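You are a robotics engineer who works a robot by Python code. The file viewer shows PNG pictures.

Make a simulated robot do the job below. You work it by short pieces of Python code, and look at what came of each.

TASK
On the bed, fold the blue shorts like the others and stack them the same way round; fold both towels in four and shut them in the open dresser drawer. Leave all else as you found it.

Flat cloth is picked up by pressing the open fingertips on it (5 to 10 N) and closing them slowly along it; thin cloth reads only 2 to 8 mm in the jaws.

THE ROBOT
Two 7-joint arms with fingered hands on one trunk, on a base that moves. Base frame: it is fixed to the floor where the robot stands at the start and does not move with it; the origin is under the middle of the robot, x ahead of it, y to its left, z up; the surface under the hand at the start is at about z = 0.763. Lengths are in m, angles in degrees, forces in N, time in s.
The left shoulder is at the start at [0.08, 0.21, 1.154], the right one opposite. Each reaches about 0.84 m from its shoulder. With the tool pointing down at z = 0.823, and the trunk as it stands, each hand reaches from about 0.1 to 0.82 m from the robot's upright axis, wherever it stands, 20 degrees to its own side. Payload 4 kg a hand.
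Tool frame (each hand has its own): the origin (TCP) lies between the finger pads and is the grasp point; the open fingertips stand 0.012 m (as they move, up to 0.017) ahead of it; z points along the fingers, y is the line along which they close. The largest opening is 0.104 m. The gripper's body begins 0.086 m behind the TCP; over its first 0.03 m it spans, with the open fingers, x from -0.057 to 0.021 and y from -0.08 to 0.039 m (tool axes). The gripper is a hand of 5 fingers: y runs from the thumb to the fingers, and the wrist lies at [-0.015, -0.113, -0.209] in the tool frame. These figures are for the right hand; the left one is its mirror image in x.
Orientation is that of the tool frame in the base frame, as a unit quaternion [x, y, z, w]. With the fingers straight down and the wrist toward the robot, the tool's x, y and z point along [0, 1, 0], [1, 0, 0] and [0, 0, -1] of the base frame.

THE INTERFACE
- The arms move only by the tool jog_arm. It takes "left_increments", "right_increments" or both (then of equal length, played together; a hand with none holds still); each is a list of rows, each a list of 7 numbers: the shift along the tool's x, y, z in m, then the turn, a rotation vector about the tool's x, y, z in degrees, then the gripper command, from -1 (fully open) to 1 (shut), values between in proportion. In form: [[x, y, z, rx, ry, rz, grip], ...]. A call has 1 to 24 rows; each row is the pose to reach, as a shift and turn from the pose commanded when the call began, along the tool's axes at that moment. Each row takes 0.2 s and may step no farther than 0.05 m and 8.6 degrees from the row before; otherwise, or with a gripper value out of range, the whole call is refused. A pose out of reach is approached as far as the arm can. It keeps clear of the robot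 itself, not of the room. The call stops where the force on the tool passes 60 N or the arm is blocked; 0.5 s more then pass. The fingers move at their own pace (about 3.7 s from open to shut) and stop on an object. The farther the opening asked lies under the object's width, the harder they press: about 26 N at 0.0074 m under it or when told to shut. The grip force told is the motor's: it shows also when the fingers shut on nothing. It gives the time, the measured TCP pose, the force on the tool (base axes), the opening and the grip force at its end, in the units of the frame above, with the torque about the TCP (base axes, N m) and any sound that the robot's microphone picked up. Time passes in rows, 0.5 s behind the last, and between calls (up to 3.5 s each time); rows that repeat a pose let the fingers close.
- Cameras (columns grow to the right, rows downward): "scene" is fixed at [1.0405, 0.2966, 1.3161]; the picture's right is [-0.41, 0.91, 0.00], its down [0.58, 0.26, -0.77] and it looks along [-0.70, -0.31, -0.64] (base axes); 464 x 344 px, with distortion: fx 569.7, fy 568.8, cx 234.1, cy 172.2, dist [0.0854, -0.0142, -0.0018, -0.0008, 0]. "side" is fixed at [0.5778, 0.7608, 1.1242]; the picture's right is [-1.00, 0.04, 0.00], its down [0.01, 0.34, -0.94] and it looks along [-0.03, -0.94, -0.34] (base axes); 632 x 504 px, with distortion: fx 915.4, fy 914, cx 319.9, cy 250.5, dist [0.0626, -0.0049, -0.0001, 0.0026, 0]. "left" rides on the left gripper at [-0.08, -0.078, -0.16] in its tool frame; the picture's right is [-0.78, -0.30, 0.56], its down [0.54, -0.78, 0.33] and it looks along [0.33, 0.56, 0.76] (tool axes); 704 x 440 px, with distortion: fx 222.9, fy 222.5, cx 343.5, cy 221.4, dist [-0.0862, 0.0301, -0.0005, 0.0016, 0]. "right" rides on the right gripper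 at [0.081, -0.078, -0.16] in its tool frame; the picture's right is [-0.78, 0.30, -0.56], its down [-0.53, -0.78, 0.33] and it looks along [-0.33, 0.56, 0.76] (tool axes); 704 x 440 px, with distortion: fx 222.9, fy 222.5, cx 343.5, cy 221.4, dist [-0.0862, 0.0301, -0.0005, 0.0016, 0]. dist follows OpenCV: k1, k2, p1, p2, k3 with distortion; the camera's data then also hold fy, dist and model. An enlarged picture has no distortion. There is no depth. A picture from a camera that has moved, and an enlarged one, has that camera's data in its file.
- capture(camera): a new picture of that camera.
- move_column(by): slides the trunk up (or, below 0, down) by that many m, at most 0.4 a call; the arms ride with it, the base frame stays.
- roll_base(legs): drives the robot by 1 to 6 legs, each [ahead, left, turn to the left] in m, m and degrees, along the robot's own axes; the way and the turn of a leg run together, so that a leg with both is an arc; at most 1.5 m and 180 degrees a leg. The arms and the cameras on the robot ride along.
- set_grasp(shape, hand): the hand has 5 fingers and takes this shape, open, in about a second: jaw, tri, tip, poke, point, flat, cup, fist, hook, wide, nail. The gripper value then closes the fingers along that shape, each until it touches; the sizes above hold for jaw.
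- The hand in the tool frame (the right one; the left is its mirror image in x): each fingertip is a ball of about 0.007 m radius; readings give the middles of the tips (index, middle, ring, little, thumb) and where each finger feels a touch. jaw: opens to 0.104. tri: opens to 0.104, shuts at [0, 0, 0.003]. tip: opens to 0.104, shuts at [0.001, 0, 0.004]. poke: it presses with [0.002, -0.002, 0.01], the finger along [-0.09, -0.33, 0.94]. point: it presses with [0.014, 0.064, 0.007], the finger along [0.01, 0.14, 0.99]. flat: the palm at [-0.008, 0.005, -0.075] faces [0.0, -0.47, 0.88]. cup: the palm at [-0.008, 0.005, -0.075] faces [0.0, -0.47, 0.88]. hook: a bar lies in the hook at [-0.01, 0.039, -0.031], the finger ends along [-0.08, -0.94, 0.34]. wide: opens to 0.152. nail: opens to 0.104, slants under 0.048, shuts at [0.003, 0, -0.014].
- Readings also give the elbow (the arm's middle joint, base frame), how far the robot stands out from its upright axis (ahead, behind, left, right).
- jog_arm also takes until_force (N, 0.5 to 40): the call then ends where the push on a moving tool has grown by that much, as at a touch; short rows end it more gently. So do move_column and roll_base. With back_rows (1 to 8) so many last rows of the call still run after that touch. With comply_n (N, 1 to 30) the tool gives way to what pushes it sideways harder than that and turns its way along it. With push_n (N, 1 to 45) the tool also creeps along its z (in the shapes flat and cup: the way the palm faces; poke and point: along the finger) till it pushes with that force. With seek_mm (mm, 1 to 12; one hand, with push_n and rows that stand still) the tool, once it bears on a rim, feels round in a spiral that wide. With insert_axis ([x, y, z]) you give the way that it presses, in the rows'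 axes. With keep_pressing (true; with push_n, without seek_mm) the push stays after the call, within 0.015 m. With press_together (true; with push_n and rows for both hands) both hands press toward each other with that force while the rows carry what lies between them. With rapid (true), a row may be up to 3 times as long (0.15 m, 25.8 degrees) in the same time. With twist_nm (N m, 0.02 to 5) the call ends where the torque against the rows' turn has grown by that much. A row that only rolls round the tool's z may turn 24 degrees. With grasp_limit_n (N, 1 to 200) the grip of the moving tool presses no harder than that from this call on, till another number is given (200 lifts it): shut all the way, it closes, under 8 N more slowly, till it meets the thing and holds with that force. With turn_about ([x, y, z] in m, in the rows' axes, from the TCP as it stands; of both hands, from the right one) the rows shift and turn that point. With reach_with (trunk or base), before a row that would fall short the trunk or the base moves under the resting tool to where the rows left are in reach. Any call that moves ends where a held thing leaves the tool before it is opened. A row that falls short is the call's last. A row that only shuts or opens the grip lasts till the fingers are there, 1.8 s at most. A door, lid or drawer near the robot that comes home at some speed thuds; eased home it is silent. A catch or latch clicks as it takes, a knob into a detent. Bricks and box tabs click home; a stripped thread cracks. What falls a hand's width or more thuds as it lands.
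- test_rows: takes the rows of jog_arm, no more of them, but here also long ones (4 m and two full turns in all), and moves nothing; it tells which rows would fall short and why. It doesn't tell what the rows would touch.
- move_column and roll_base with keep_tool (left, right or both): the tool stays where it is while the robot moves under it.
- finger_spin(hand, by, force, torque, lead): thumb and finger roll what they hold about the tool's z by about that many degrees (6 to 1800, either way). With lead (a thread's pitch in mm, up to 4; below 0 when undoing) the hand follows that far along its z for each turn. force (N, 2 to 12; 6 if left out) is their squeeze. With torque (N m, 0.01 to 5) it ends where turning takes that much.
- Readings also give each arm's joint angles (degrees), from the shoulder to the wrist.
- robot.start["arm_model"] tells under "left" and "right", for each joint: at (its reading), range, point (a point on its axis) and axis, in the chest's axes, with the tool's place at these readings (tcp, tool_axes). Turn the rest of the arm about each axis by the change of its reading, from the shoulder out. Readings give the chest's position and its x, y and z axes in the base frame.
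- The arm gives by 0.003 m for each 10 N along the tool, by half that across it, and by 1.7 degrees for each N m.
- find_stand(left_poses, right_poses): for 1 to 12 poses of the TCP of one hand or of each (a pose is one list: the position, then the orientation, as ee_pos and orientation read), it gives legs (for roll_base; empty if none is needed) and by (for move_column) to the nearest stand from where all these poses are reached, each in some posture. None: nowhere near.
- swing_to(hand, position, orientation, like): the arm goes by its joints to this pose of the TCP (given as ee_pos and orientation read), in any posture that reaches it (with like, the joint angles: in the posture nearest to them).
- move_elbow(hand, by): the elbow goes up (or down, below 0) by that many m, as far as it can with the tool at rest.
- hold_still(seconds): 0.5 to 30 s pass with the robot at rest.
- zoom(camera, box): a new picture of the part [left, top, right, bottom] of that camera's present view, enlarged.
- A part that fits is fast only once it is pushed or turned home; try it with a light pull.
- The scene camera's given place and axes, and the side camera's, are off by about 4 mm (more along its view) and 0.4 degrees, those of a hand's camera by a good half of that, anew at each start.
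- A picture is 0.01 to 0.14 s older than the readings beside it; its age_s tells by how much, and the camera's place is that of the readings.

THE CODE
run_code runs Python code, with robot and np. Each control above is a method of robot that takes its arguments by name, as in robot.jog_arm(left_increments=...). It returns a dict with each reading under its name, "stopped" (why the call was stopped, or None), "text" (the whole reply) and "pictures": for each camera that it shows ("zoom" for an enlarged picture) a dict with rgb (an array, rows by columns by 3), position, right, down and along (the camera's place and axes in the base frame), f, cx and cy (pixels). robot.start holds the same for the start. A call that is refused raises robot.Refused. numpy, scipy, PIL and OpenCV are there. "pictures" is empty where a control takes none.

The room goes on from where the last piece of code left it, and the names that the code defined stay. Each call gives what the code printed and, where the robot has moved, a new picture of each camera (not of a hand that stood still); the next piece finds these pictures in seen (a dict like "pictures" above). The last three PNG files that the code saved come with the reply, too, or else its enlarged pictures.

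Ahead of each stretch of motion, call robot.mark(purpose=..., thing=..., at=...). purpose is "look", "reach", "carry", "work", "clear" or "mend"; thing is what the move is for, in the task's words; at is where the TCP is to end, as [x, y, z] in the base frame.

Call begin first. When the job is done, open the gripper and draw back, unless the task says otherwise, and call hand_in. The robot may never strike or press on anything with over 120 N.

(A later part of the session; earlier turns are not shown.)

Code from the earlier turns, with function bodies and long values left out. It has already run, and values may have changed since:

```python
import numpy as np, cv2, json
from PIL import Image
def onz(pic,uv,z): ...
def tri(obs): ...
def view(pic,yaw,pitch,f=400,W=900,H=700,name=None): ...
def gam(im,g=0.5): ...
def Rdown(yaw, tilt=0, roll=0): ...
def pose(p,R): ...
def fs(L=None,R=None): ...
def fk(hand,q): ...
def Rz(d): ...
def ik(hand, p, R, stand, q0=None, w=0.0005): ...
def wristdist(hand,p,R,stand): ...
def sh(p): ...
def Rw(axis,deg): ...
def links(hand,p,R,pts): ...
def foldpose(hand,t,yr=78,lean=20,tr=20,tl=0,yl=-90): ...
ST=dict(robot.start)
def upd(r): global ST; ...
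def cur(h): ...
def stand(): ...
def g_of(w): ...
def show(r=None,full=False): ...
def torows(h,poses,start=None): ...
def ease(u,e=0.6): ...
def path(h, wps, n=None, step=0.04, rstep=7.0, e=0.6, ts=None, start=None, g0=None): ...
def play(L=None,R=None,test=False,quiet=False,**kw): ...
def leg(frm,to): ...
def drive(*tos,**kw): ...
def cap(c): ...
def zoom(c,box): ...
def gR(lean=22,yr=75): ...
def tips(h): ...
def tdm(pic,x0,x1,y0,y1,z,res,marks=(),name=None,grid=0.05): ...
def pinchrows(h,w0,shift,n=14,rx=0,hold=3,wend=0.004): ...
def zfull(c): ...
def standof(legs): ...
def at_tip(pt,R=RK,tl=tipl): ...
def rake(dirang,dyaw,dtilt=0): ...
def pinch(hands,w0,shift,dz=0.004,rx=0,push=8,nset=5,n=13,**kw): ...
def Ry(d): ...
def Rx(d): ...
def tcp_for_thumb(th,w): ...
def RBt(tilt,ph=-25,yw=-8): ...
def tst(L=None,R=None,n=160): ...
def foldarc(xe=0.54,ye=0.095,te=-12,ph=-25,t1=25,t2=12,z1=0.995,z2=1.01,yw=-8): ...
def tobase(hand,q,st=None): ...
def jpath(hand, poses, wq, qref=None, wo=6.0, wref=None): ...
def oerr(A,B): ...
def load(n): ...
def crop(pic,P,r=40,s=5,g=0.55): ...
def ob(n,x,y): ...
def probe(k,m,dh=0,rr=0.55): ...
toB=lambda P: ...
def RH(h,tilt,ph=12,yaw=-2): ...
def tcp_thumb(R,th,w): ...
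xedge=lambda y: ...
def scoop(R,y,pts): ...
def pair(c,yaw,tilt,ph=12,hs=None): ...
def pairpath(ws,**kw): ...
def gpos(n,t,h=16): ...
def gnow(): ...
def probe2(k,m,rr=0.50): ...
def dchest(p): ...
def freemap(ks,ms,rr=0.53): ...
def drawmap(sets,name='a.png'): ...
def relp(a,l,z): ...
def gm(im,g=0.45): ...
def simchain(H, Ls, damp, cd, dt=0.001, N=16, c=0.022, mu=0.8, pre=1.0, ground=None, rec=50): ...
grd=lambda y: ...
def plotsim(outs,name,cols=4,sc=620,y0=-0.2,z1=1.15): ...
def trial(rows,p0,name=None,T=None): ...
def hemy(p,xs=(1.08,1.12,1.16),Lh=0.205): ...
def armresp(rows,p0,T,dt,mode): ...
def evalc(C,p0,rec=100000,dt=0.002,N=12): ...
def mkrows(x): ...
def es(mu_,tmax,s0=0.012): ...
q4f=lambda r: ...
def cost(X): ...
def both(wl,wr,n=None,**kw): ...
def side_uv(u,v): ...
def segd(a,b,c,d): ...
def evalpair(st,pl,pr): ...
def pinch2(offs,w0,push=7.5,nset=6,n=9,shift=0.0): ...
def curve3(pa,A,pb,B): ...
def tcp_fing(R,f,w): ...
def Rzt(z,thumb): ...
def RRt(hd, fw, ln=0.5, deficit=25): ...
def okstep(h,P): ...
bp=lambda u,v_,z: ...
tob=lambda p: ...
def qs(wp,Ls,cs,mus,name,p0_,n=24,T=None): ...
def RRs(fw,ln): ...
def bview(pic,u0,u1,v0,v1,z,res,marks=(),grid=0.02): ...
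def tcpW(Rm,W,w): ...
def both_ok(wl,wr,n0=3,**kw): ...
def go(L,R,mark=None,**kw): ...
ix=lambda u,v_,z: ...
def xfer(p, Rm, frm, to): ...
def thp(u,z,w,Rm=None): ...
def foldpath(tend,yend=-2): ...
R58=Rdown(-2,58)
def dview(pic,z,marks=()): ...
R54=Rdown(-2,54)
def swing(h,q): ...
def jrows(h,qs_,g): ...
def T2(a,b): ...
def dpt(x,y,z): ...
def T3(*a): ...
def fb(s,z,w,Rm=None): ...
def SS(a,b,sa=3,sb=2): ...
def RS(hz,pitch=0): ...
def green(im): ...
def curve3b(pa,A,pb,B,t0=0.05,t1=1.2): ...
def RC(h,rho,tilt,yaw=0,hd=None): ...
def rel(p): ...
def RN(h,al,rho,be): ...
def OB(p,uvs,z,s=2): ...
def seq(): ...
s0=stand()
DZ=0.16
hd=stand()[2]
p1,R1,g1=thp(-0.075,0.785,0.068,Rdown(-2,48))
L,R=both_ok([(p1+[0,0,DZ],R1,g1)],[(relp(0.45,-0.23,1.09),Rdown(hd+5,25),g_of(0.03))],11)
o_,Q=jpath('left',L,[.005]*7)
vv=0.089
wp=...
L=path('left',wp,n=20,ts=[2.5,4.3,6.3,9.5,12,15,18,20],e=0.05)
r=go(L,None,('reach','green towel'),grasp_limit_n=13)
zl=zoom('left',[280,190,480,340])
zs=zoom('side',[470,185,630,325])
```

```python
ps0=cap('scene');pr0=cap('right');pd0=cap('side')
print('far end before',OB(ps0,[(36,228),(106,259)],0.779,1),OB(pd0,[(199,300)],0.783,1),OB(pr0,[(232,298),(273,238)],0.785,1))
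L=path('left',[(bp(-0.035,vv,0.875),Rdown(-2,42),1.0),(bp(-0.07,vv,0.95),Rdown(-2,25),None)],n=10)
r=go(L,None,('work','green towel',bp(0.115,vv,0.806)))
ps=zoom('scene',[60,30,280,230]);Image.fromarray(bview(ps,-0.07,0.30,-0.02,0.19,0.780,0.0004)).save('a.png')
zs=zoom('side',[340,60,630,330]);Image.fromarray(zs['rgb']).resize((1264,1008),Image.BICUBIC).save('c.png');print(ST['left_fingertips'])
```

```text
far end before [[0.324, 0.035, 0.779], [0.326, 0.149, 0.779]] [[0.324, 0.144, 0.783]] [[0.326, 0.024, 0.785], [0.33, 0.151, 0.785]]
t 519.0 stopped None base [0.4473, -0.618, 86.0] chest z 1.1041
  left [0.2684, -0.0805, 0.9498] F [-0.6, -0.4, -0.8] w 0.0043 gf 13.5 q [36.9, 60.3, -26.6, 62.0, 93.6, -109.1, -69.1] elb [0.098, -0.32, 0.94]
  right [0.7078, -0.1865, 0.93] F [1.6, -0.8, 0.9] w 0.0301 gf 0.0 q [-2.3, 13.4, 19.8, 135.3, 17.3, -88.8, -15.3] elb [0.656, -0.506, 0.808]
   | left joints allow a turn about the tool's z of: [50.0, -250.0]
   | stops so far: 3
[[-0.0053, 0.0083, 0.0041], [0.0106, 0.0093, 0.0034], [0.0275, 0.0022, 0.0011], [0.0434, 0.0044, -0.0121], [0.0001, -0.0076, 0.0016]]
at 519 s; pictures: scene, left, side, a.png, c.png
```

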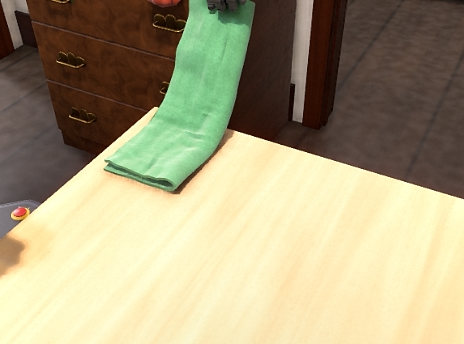

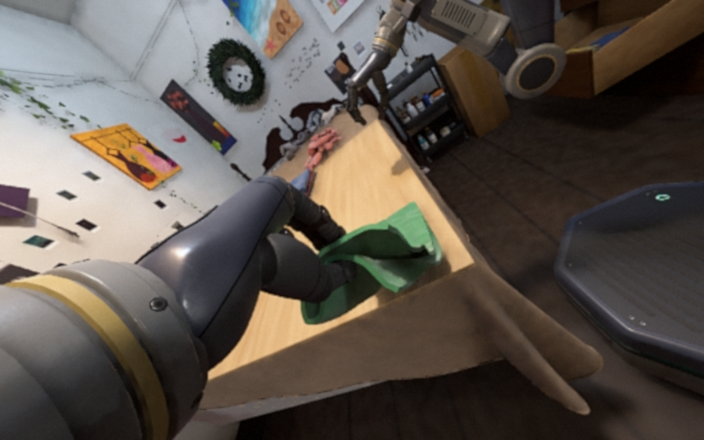

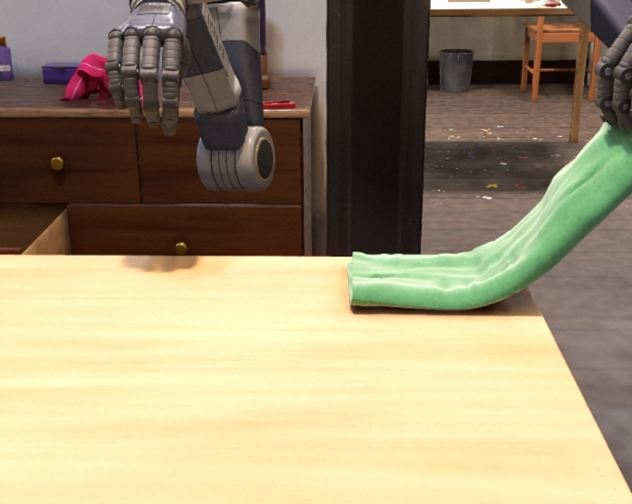

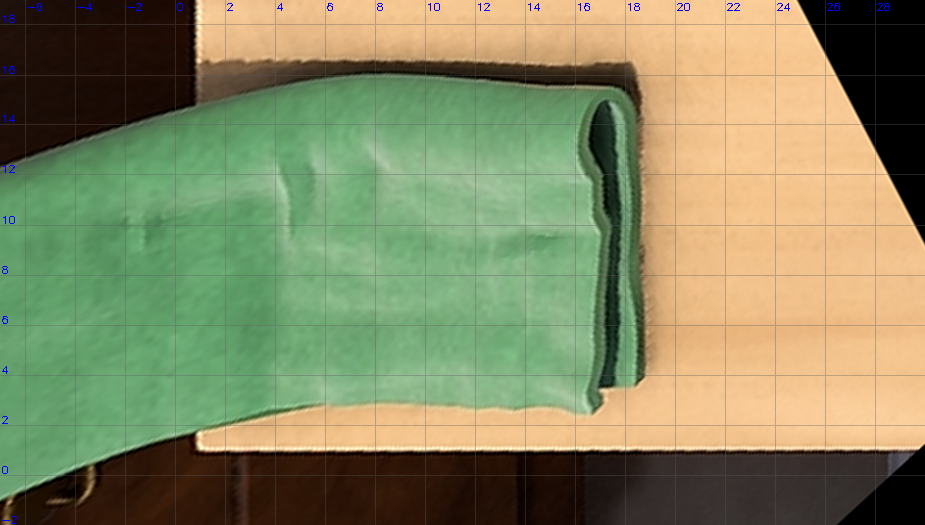

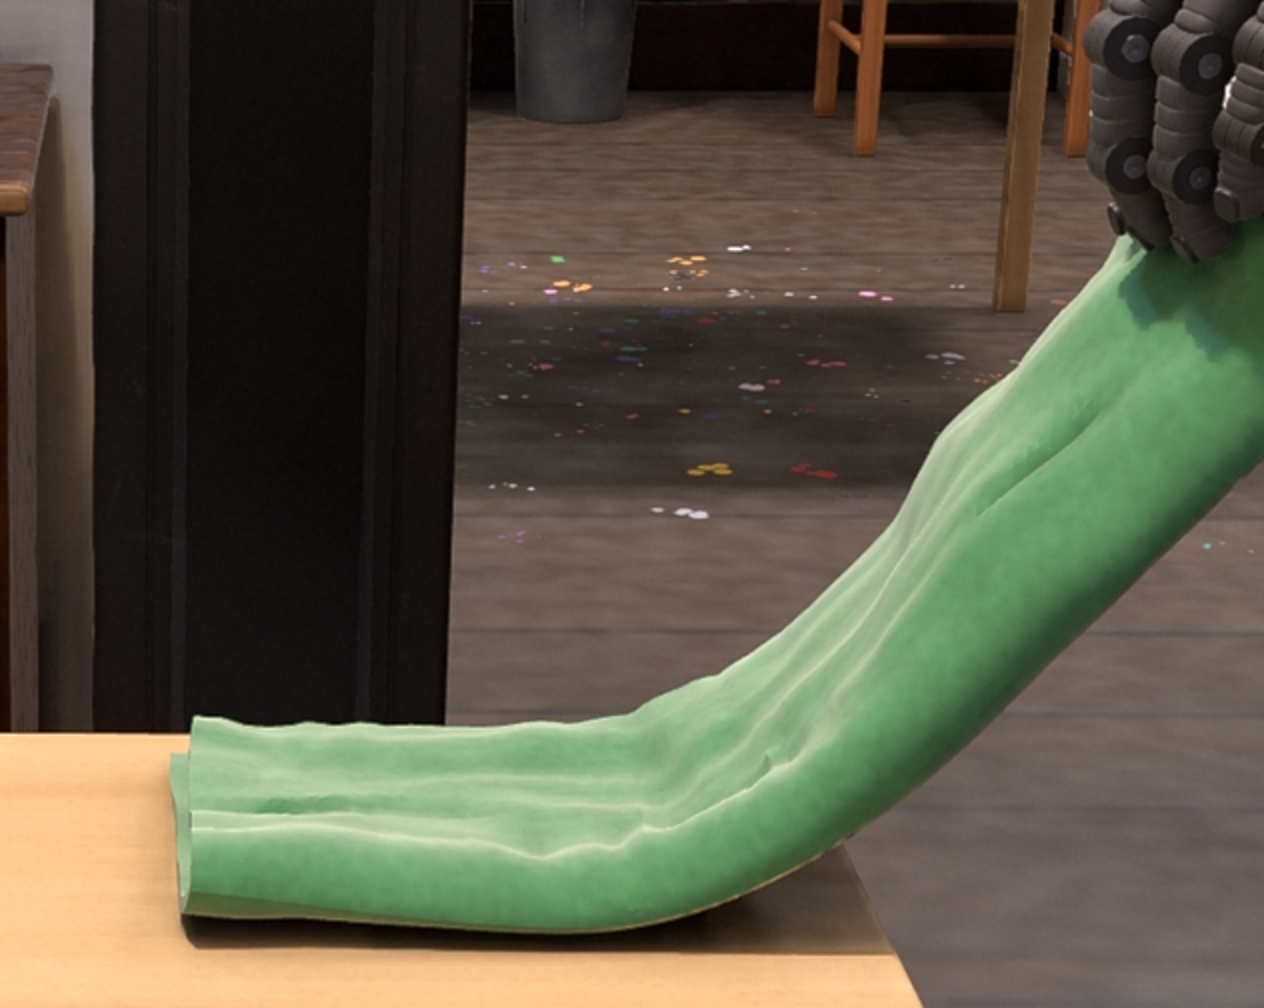

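```python
print(OB(zs,[(180,880),(170,757)],0.78))
L=path('left',[(bp(-0.086,vv,0.981),Rdown(-2,22),1.0),(bp(-0.03,vv,0.948),Rdown(-3,14),None),(bp(0.035,vv,0.898),Rdown(-6,3),None),(bp(0.08,vv,0.85),Rdown(-10,-7),None)],n=15,ts=[1.1,2.4,3.7,4.9],e=0.4)
r=go(L,None,('work','green towel',bp(0.115,vv,0.806)))
ps=zoom('scene',[90,30,290,210]);Image.fromarray(bview(ps,-0.07,0.25,-0.02,0.19,0.780,0.0004)).save('a.png')
zs=zoom('side',[365,160,605,335]);Image.fromarray(zs['rgb']).resize((1264,1008),Image.BICUBIC).save('c.png')
zl=zoom('left',[270,170,530,410]);Image.fromarray(gm(zl['rgb'],0.7)).resize((1408,884),Image.BICUBIC).save('b.png')
```

```text
[[0.18, 0.122, 0.78], [0.182, 0.031, 0.78]]
t 522.7 stopped None base [0.4473, -0.618, 86.0] chest z 1.1043
  left [0.4188, -0.09, 0.8495] F [-1.2, 0.1, -0.1] w 0.0043 gf 12.8 q [21.1, 65.8, -57.8, 68.3, 79.8, -91.8, -57.3] elb [0.147, -0.275, 0.972]
  right [0.7082, -0.1862, 0.9296] F [1.0, -0.6, 1.2] w 0.0301 gf 0.1 q [-2.4, 13.2, 19.8, 135.2, 17.2, -88.6, -15.3] elb [0.656, -0.507, 0.808]
   | left joints allow a turn about the tool's z of: [70.0, -130.0]
   | stops so far: 3
at 523 s; pictures: scene, left, side, a.png, c.png, b.png
```

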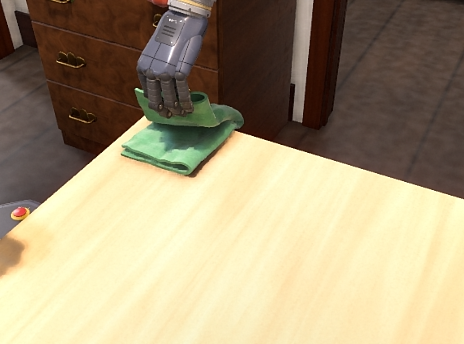

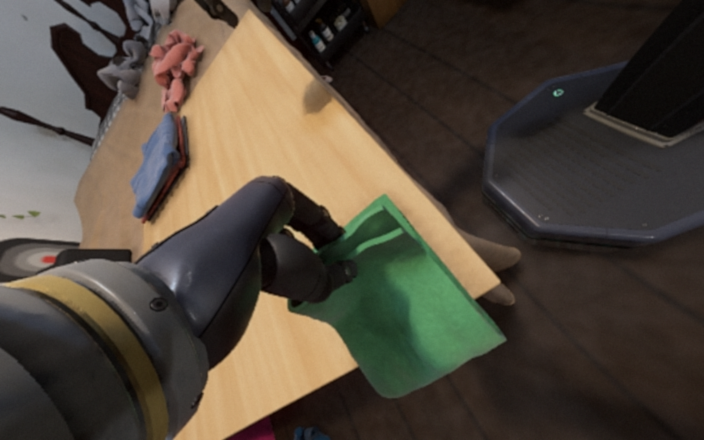

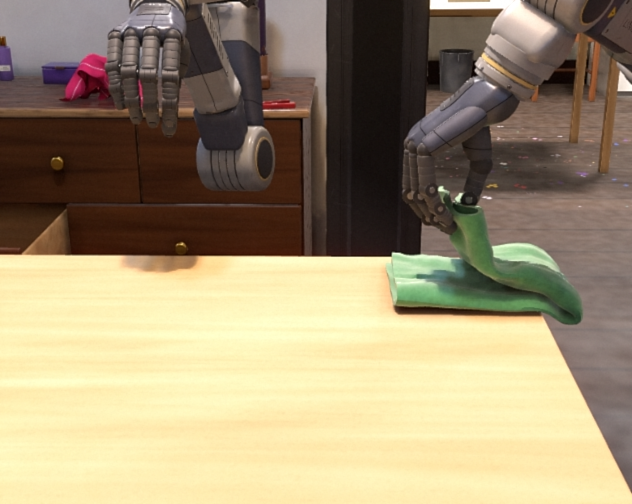

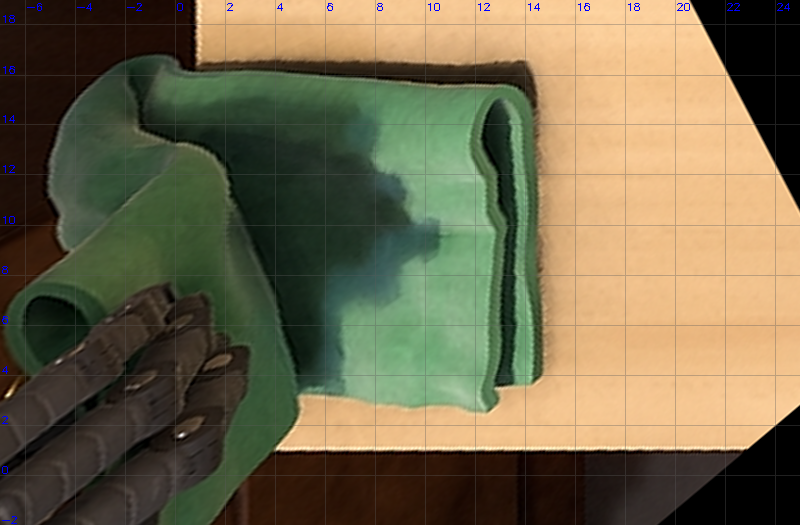

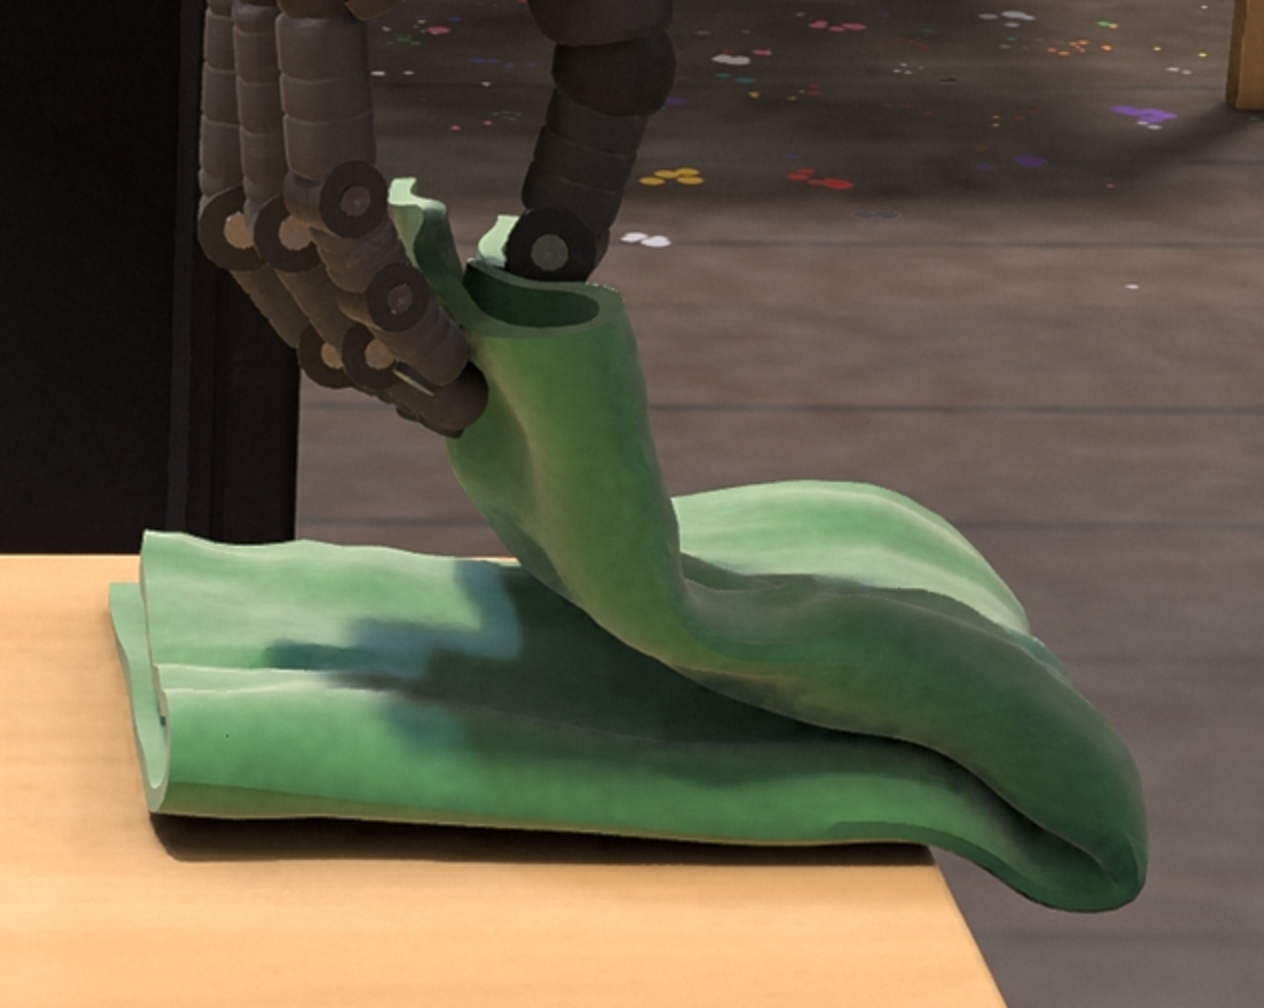

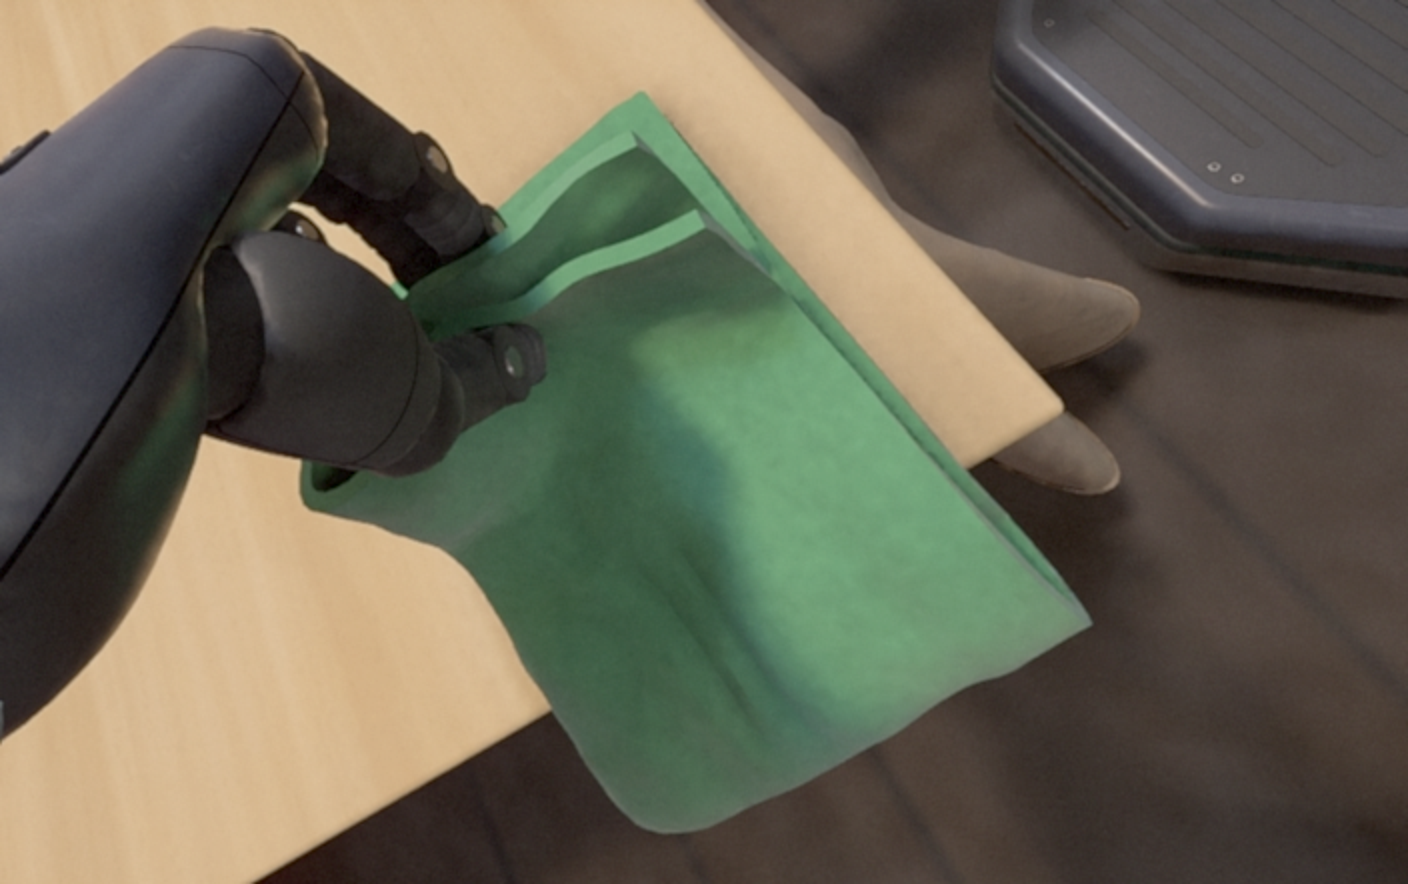

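```python
p,Rm=cur('left')
for nm,a,b in [('outer near',(700,212),(505,220)),('inner near',(635,135),(400,185)),('far fold',(310,500),(615,310))]:
    P,e=T3((zl,a,2),(zs,b,2));print(nm,tob(P),e,(Rm.T@(P-p)).round(3))
print('low near',tob(T3((zl,(645,93),2),(zs,(145,535),2))[0]),OB(zs,[(110,585),(155,808)],0.779),'nose',OB(zl,[(1092,625),(660,830)],0.775))
print(tob(p))
```

```text
outer near [0.068 0.033 0.859] [0.0026 0.0026] [-0.057 -0.007 -0.009]
inner near [0.089 0.034 0.866] [0.0025 0.0025] [-0.054  0.013 -0.018]
far fold [0.064 0.143 0.875] [0.0032 0.0032] [ 0.052 -0.025 -0.022]
low near [0.136 0.031 0.793] [[0.141, 0.027, 0.779], [0.137, 0.141, 0.779]] nose [[-0.036, 0.028, 0.775], [-0.035, 0.154, 0.775]]
[0.081 0.089 0.85 ]
at 523 s; pictures: none, as the robot has not moved
```

```python
Re=Rdown(-19,-24);v2=0.088
L=path('left',[(bp(0.104,v2,0.828),Rdown(-15,-17),1.0),(bp(0.116,v2,0.809),Re,None)],n=6)
r=go(L,None,('work','green towel'));print([tob(t).tolist() for t in tips('left')])
zs=zoom('side',[355,180,595,335]);Image.fromarray(zs['rgb']).resize((1264,1008),Image.BICUBIC).save('a.png');zl=zoom('left',[270,180,530,430]);Image.fromarray(gm(zl['rgb'],0.7)).resize((1408,884),Image.BICUBIC).save('b.png');ps=zoom('scene',[95,70,255,190]);Image.fromarray(ps['rgb']).resize((928,688),Image.BICUBIC).save('c.png')
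```

```text
t 524.5 stopped None base [0.4473, -0.618, 86.0] chest z 1.1043
  left [0.4537, -0.094, 0.8096] F [-1.3, 0.7, 0.8] w 0.0043 gf 12.6 q [8.4, 69.2, -66.2, 61.2, 71.3, -92.3, -57.9] elb [0.203, -0.251, 0.991]
  right [0.7085, -0.1863, 0.9296] F [1.1, -0.3, 1.1] w 0.0301 gf 0.0 q [-2.4, 13.2, 19.8, 135.2, 17.3, -88.6, -15.3] elb [0.656, -0.507, 0.808]
   | left joints allow a turn about the tool's z of: [60.0, -200.0]
   | stops so far: 3
[[0.12, 0.081, 0.803], [0.124, 0.096, 0.803], [0.124, 0.113, 0.808], [0.136, 0.127, 0.819], [0.106, 0.089, 0.811]]
at 524 s; pictures: scene, left, side, a.png, b.png, c.png
```

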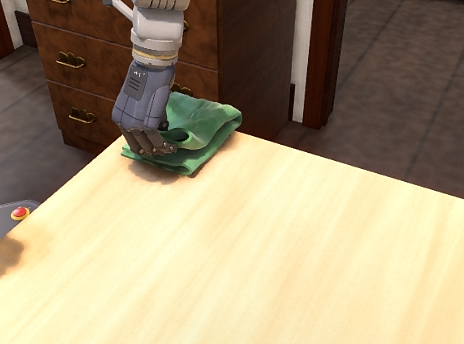

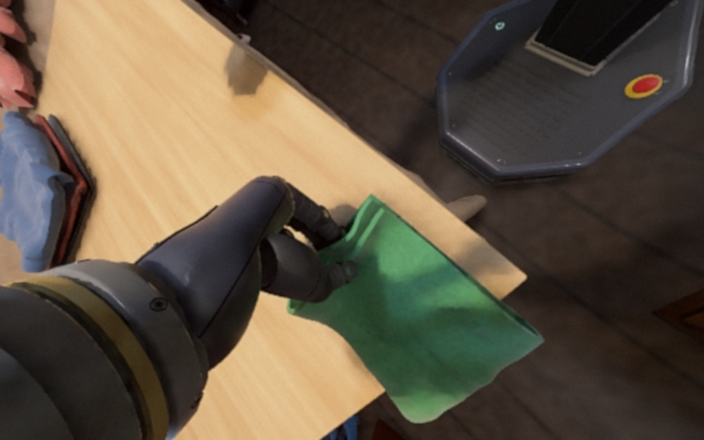

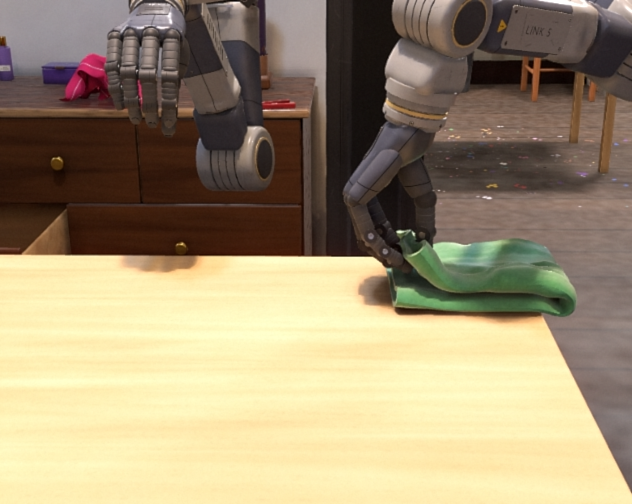

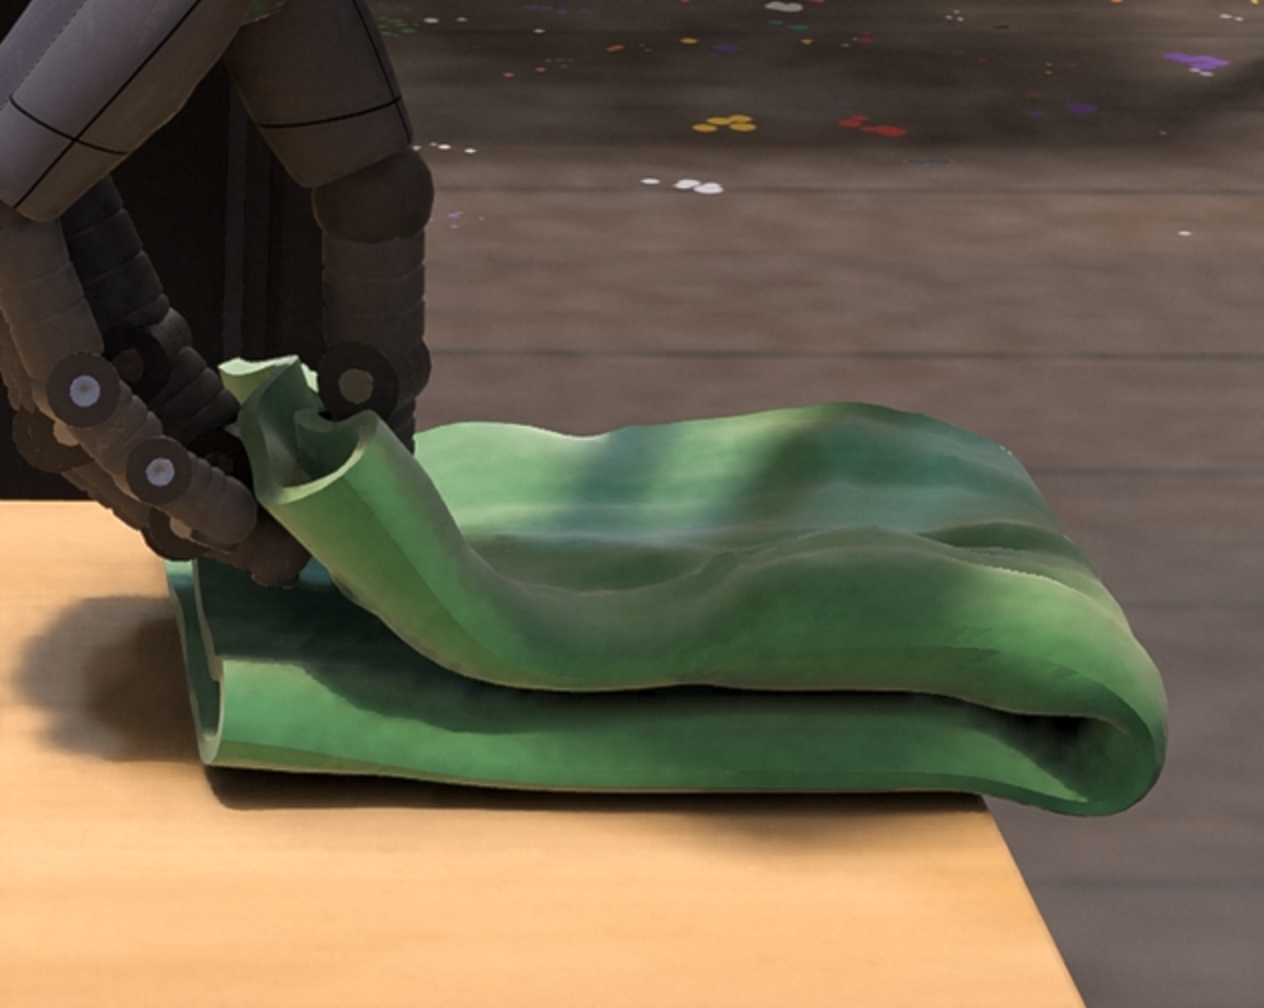

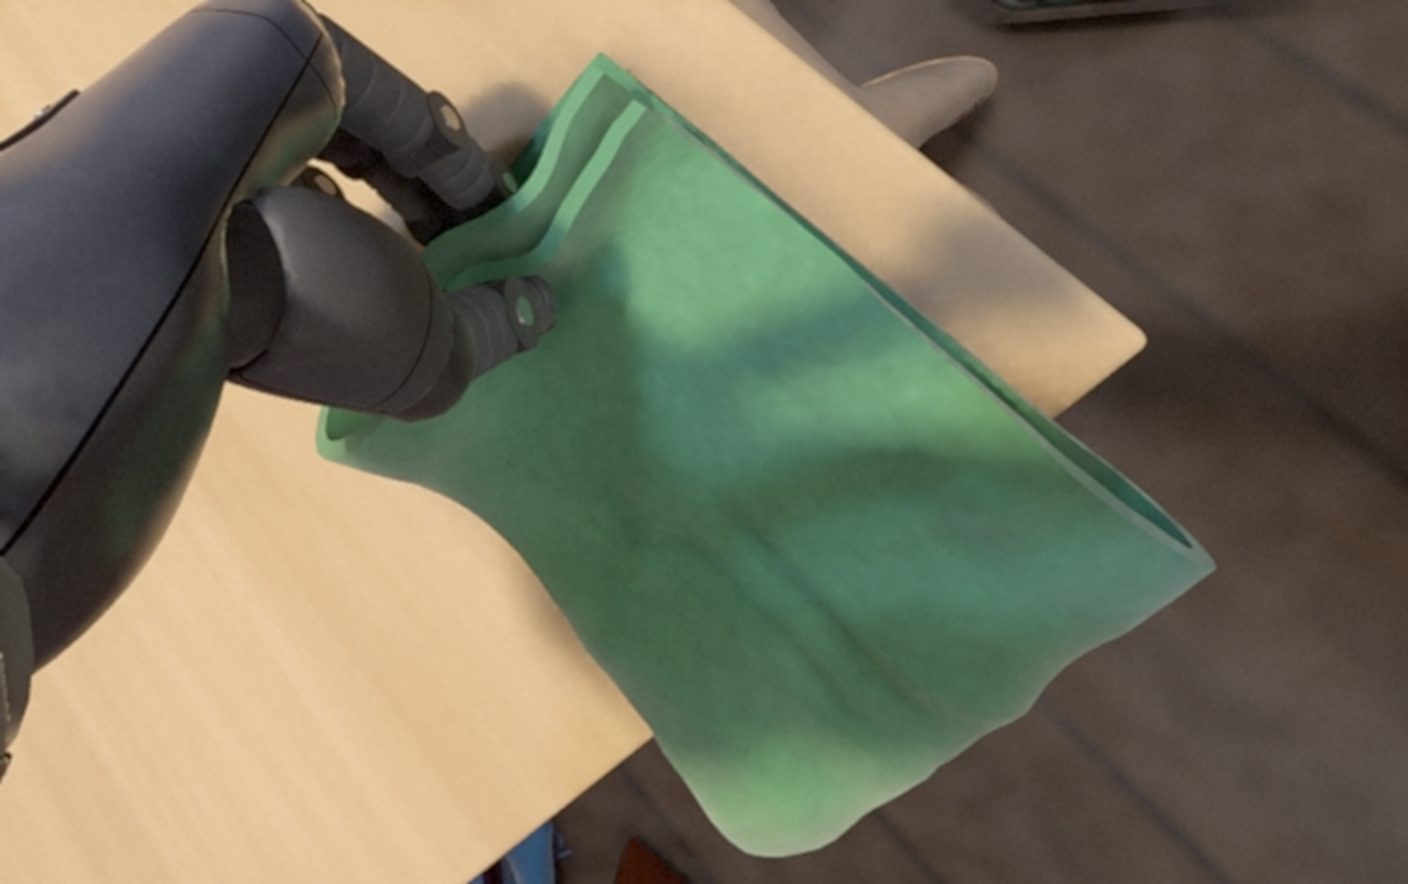

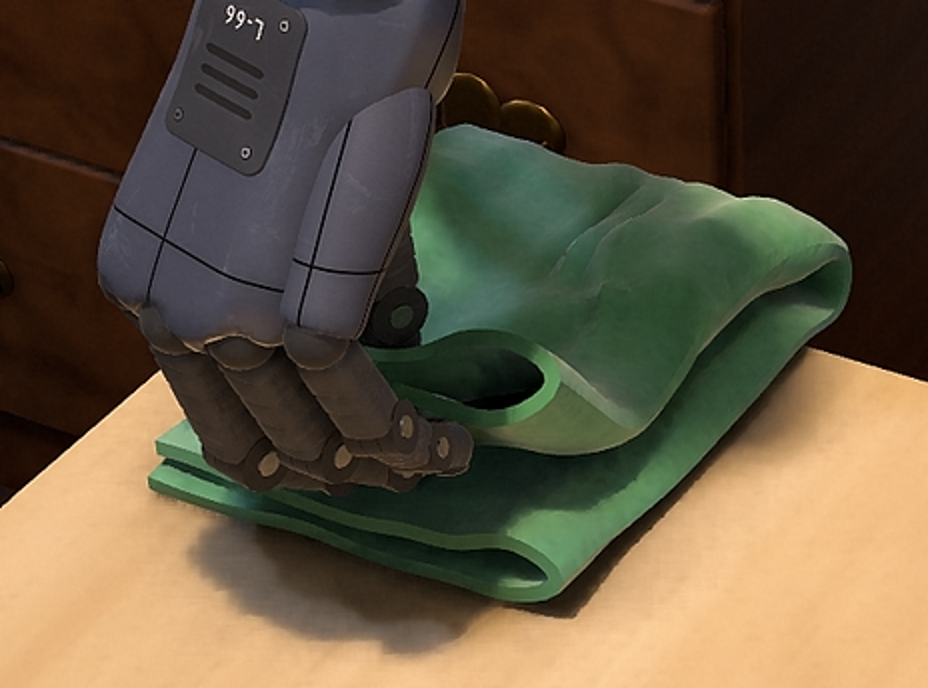

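```python
L=[]
for u,z,w,t in [(0.125,0.803,0.011,-24),(0.130,0.803,0.017,-24),(0.136,0.803,0.023,-23),(0.143,0.803,0.029,-22),(0.150,0.804,0.035,-21),(0.157,0.806,0.041,-19),(0.164,0.812,0.047,-16),(0.169,0.826,0.053,-12),(0.169,0.846,0.059,-7),(0.16,0.869,0.065,-1),(0.145,0.889,0.07,5)]:
    Rm=Rdown(-19+0.45*(t+24),t);L.append((tcp_fing(Rm,bp(u,0.086,z),w),Rm,g_of(w)))
print(okstep('left',L))
r=go(L,None,('clear','green towel'))
zs=zoom('side',[355,190,595,335]);Image.fromarray(zs['rgb']).resize((1264,1008),Image.BICUBIC).save('a.png');pl=cap('left');ps=zoom('scene',[95,70,255,190]);Image.fromarray(ps['rgb']).resize((928,688),Image.BICUBIC).save('c.png')
Image.fromarray(np.hstack([bview(p,-0.07,0.2,-0.02,0.19,0.80,0.0004) for p in (ps,pl)])).save('b.png')
```

```text
True
t 527.2 stopped None base [0.4473, -0.618, 86.0] chest z 1.1032
  left [0.4414, -0.0927, 0.888] F [0.8, -0.1, -0.3] w 0.0682 gf 0.0 q [22.9, 64.0, -52.0, 71.5, 85.5, -88.6, -53.6] elb [0.142, -0.282, 0.961]
  right [0.7085, -0.1861, 0.9296] F [1.4, -0.2, -0.1] w 0.0301 gf 0.1 q [-2.3, 13.6, 19.8, 135.3, 17.2, -88.9, -15.2] elb [0.656, -0.505, 0.807]
   | left joints allow a turn about the tool's z of: [70.0, -230.0]
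   | stops so far: 3
at 527 s; pictures: scene, left, side, a.png, c.png, b.png
```

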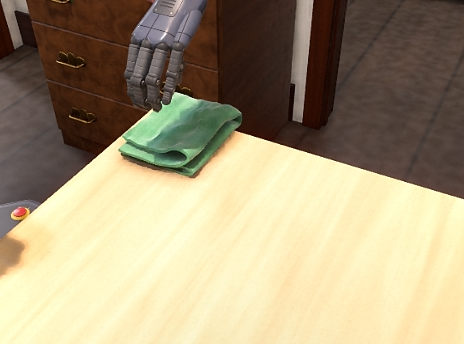

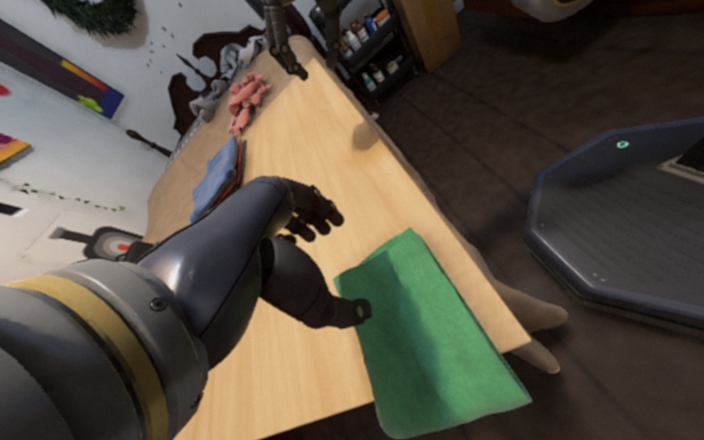

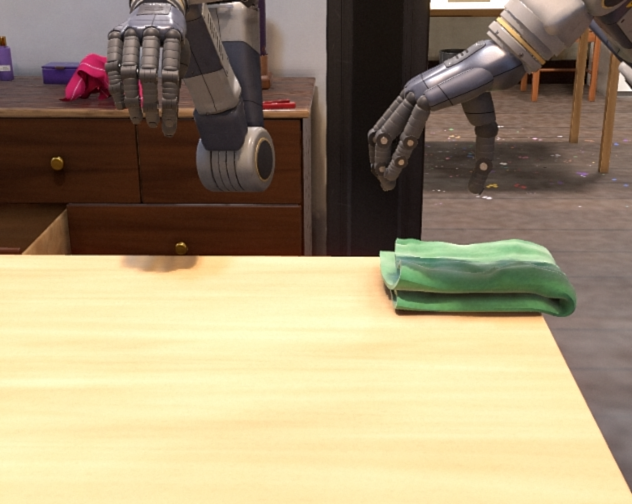

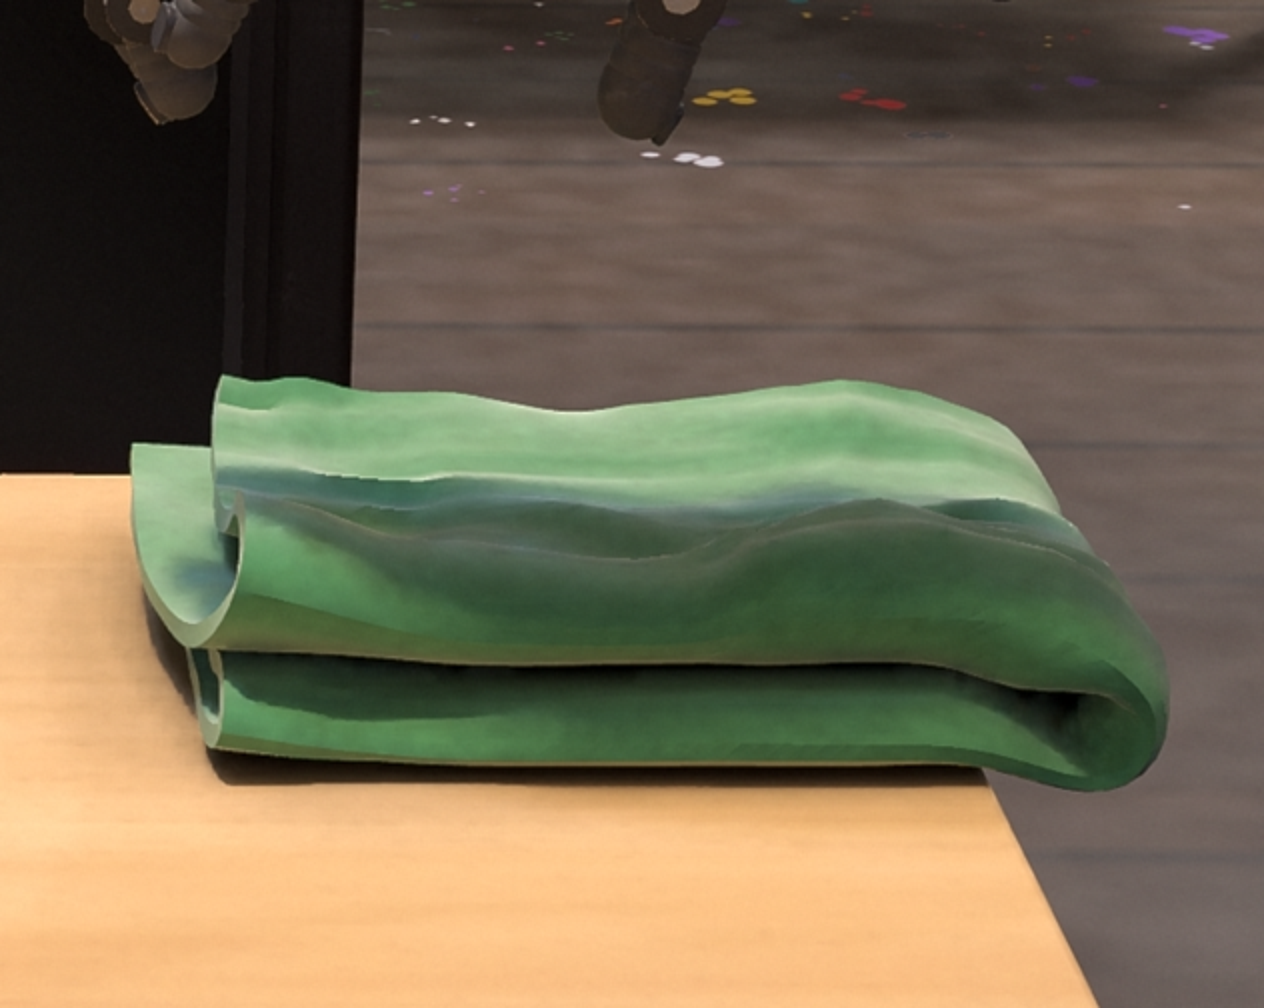

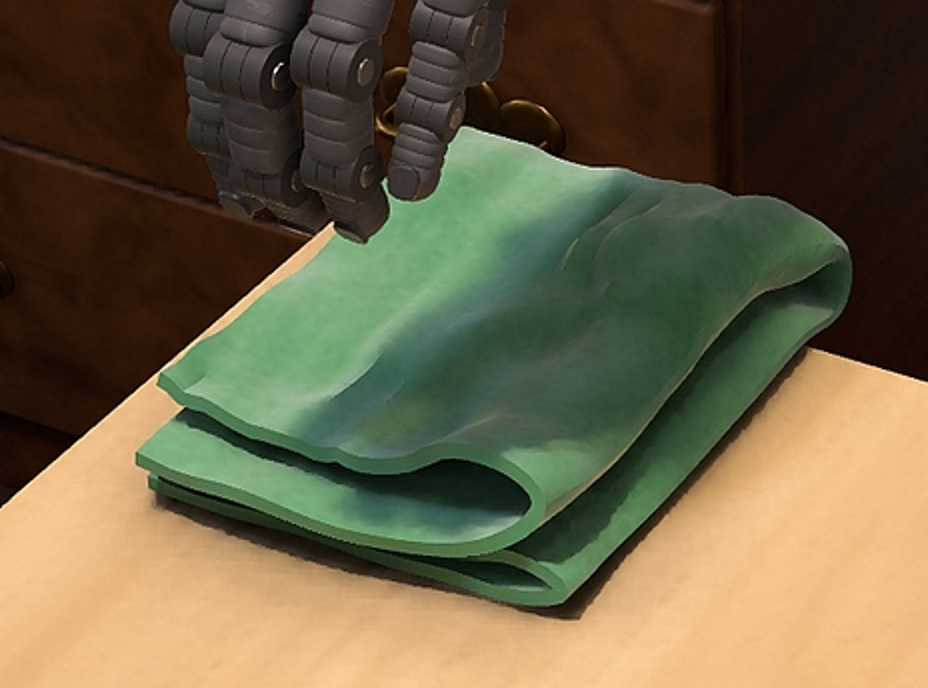

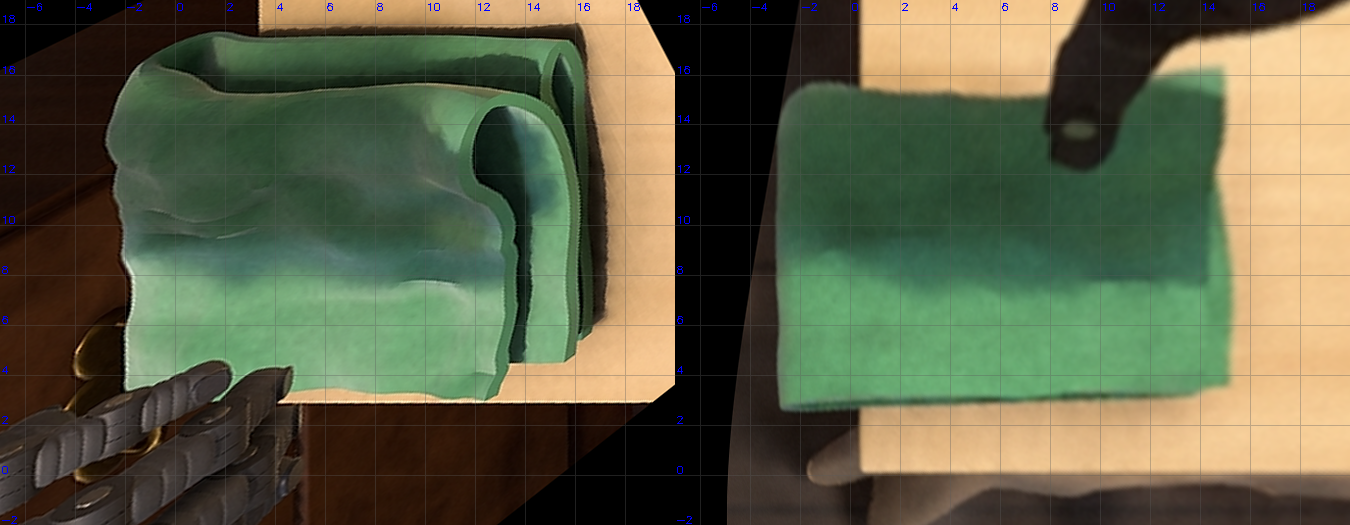

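```python
vv=0.089
wp=[(bp(0.03,vv,0.895),Rdown(-5,28),g_of(0.076)),thp(-0.075,0.802,0.076,Rdown(-2,46)),thp(-0.064,0.762,0.076,R54),thp(-0.036,0.751,0.076,R54),thp(-0.013,0.754,0.072,R58),thp(-0.013,0.78,0.054,R58),thp(-0.009,0.786,0.042,R58),thp(-0.002,0.787,0.026,R58),thp(0.001,0.788,0.010,R58)]
wp.append((wp[-1][0],R58,1.0))
ts=[4,8,10,11.5,13,16.5,19,22,25,27]
L=path('left',wp,n=28,ts=ts,e=0.1)
print(okstep('left',L),np.round([tob(a+b@[0,-(0.052*(1-g)/2+0.007),0.003])[[0,2]] for a,b,g in L],3).tolist())
t=tst(L,None,200);print(t)
if okstep('left',L) and 'every row' in t:
    robot.mark(purpose='reach',thing='green towel',at=[float(x) for x in L[-1][0]])
    r=play(L[:17],None,grasp_limit_n=14,quiet=True);print([tob(t).tolist() for t in tips('left')],r['stopped'])
    if not r['stopped']: r=play(L[17:],None)
print(ST['left_fingertips'])
zl=zoom('left',[270,180,490,350]);zs=zoom('side',[370,175,630,335]);Image.fromarray(gm(zl['rgb'],0.6)).resize((1408,884),Image.BICUBIC).save('b.png');Image.fromarray(zs['rgb']).resize((1264,1008),Image.BICUBIC).save('c.png')
```

```text
True [[0.046, 0.881], [0.03, 0.88], [0.014, 0.877], [-0.002, 0.873], [-0.019, 0.868], [-0.04, 0.854], [-0.061, 0.834], [-0.074, 0.813], [-0.074, 0.793], [-0.068, 0.771], [-0.058, 0.757], [-0.037, 0.751], [-0.018, 0.753], [-0.013, 0.757], [-0.013, 0.766], [-0.013, 0.775], [-0.013, 0.78], [-0.011, 0.783], [-0.01, 0.785], [-0.008, 0.787], [-0.005, 0.787], [-0.003, 0.787], [-0.001, 0.787], [-0.001, 0.787], [0.0, 0.787], [0.001, 0.788], [0.002, 0.79], [0.004, 0.792]]
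every row is in reach
[[0.023, 0.084, 0.837], [0.024, 0.101, 0.839], [0.019, 0.119, 0.837], [0.008, 0.132, 0.845], [-0.012, 0.088, 0.785]] None
t 534.5 stopped None base [0.4473, -0.618, 86.0] chest z 1.1035
  left [0.3435, -0.0855, 0.7992] F [0.6, -1.5, 0.1] w 0.0115 gf 14.2 q [31.2, 44.1, -32.6, 34.4, 114.9, -101.4, -104.5] elb [0.143, -0.357, 0.876]
  right [0.7079, -0.1862, 0.9297] F [1.5, -0.3, -0.7] w 0.0301 gf 0.1 q [-2.3, 13.5, 19.8, 135.2, 17.2, -88.8, -15.2] elb [0.656, -0.505, 0.807]
   | left_mean force: [0.8, -1.45, 0.1]
   | right_mean force: [1.48, -0.28, -0.69]
   | left joints allow a turn about the tool's z of: [20.0, -260.0]
   | stops so far: 3
[[-0.0055, 0.0123, 0.0033], [0.0105, 0.0126, 0.003], [0.0285, 0.0089, 0.0004], [0.044, 0.01, -0.0126], [-0.0014, -0.0101, 0.0023]]
at 535 s; pictures: scene, left, side, b.png, c.png
```

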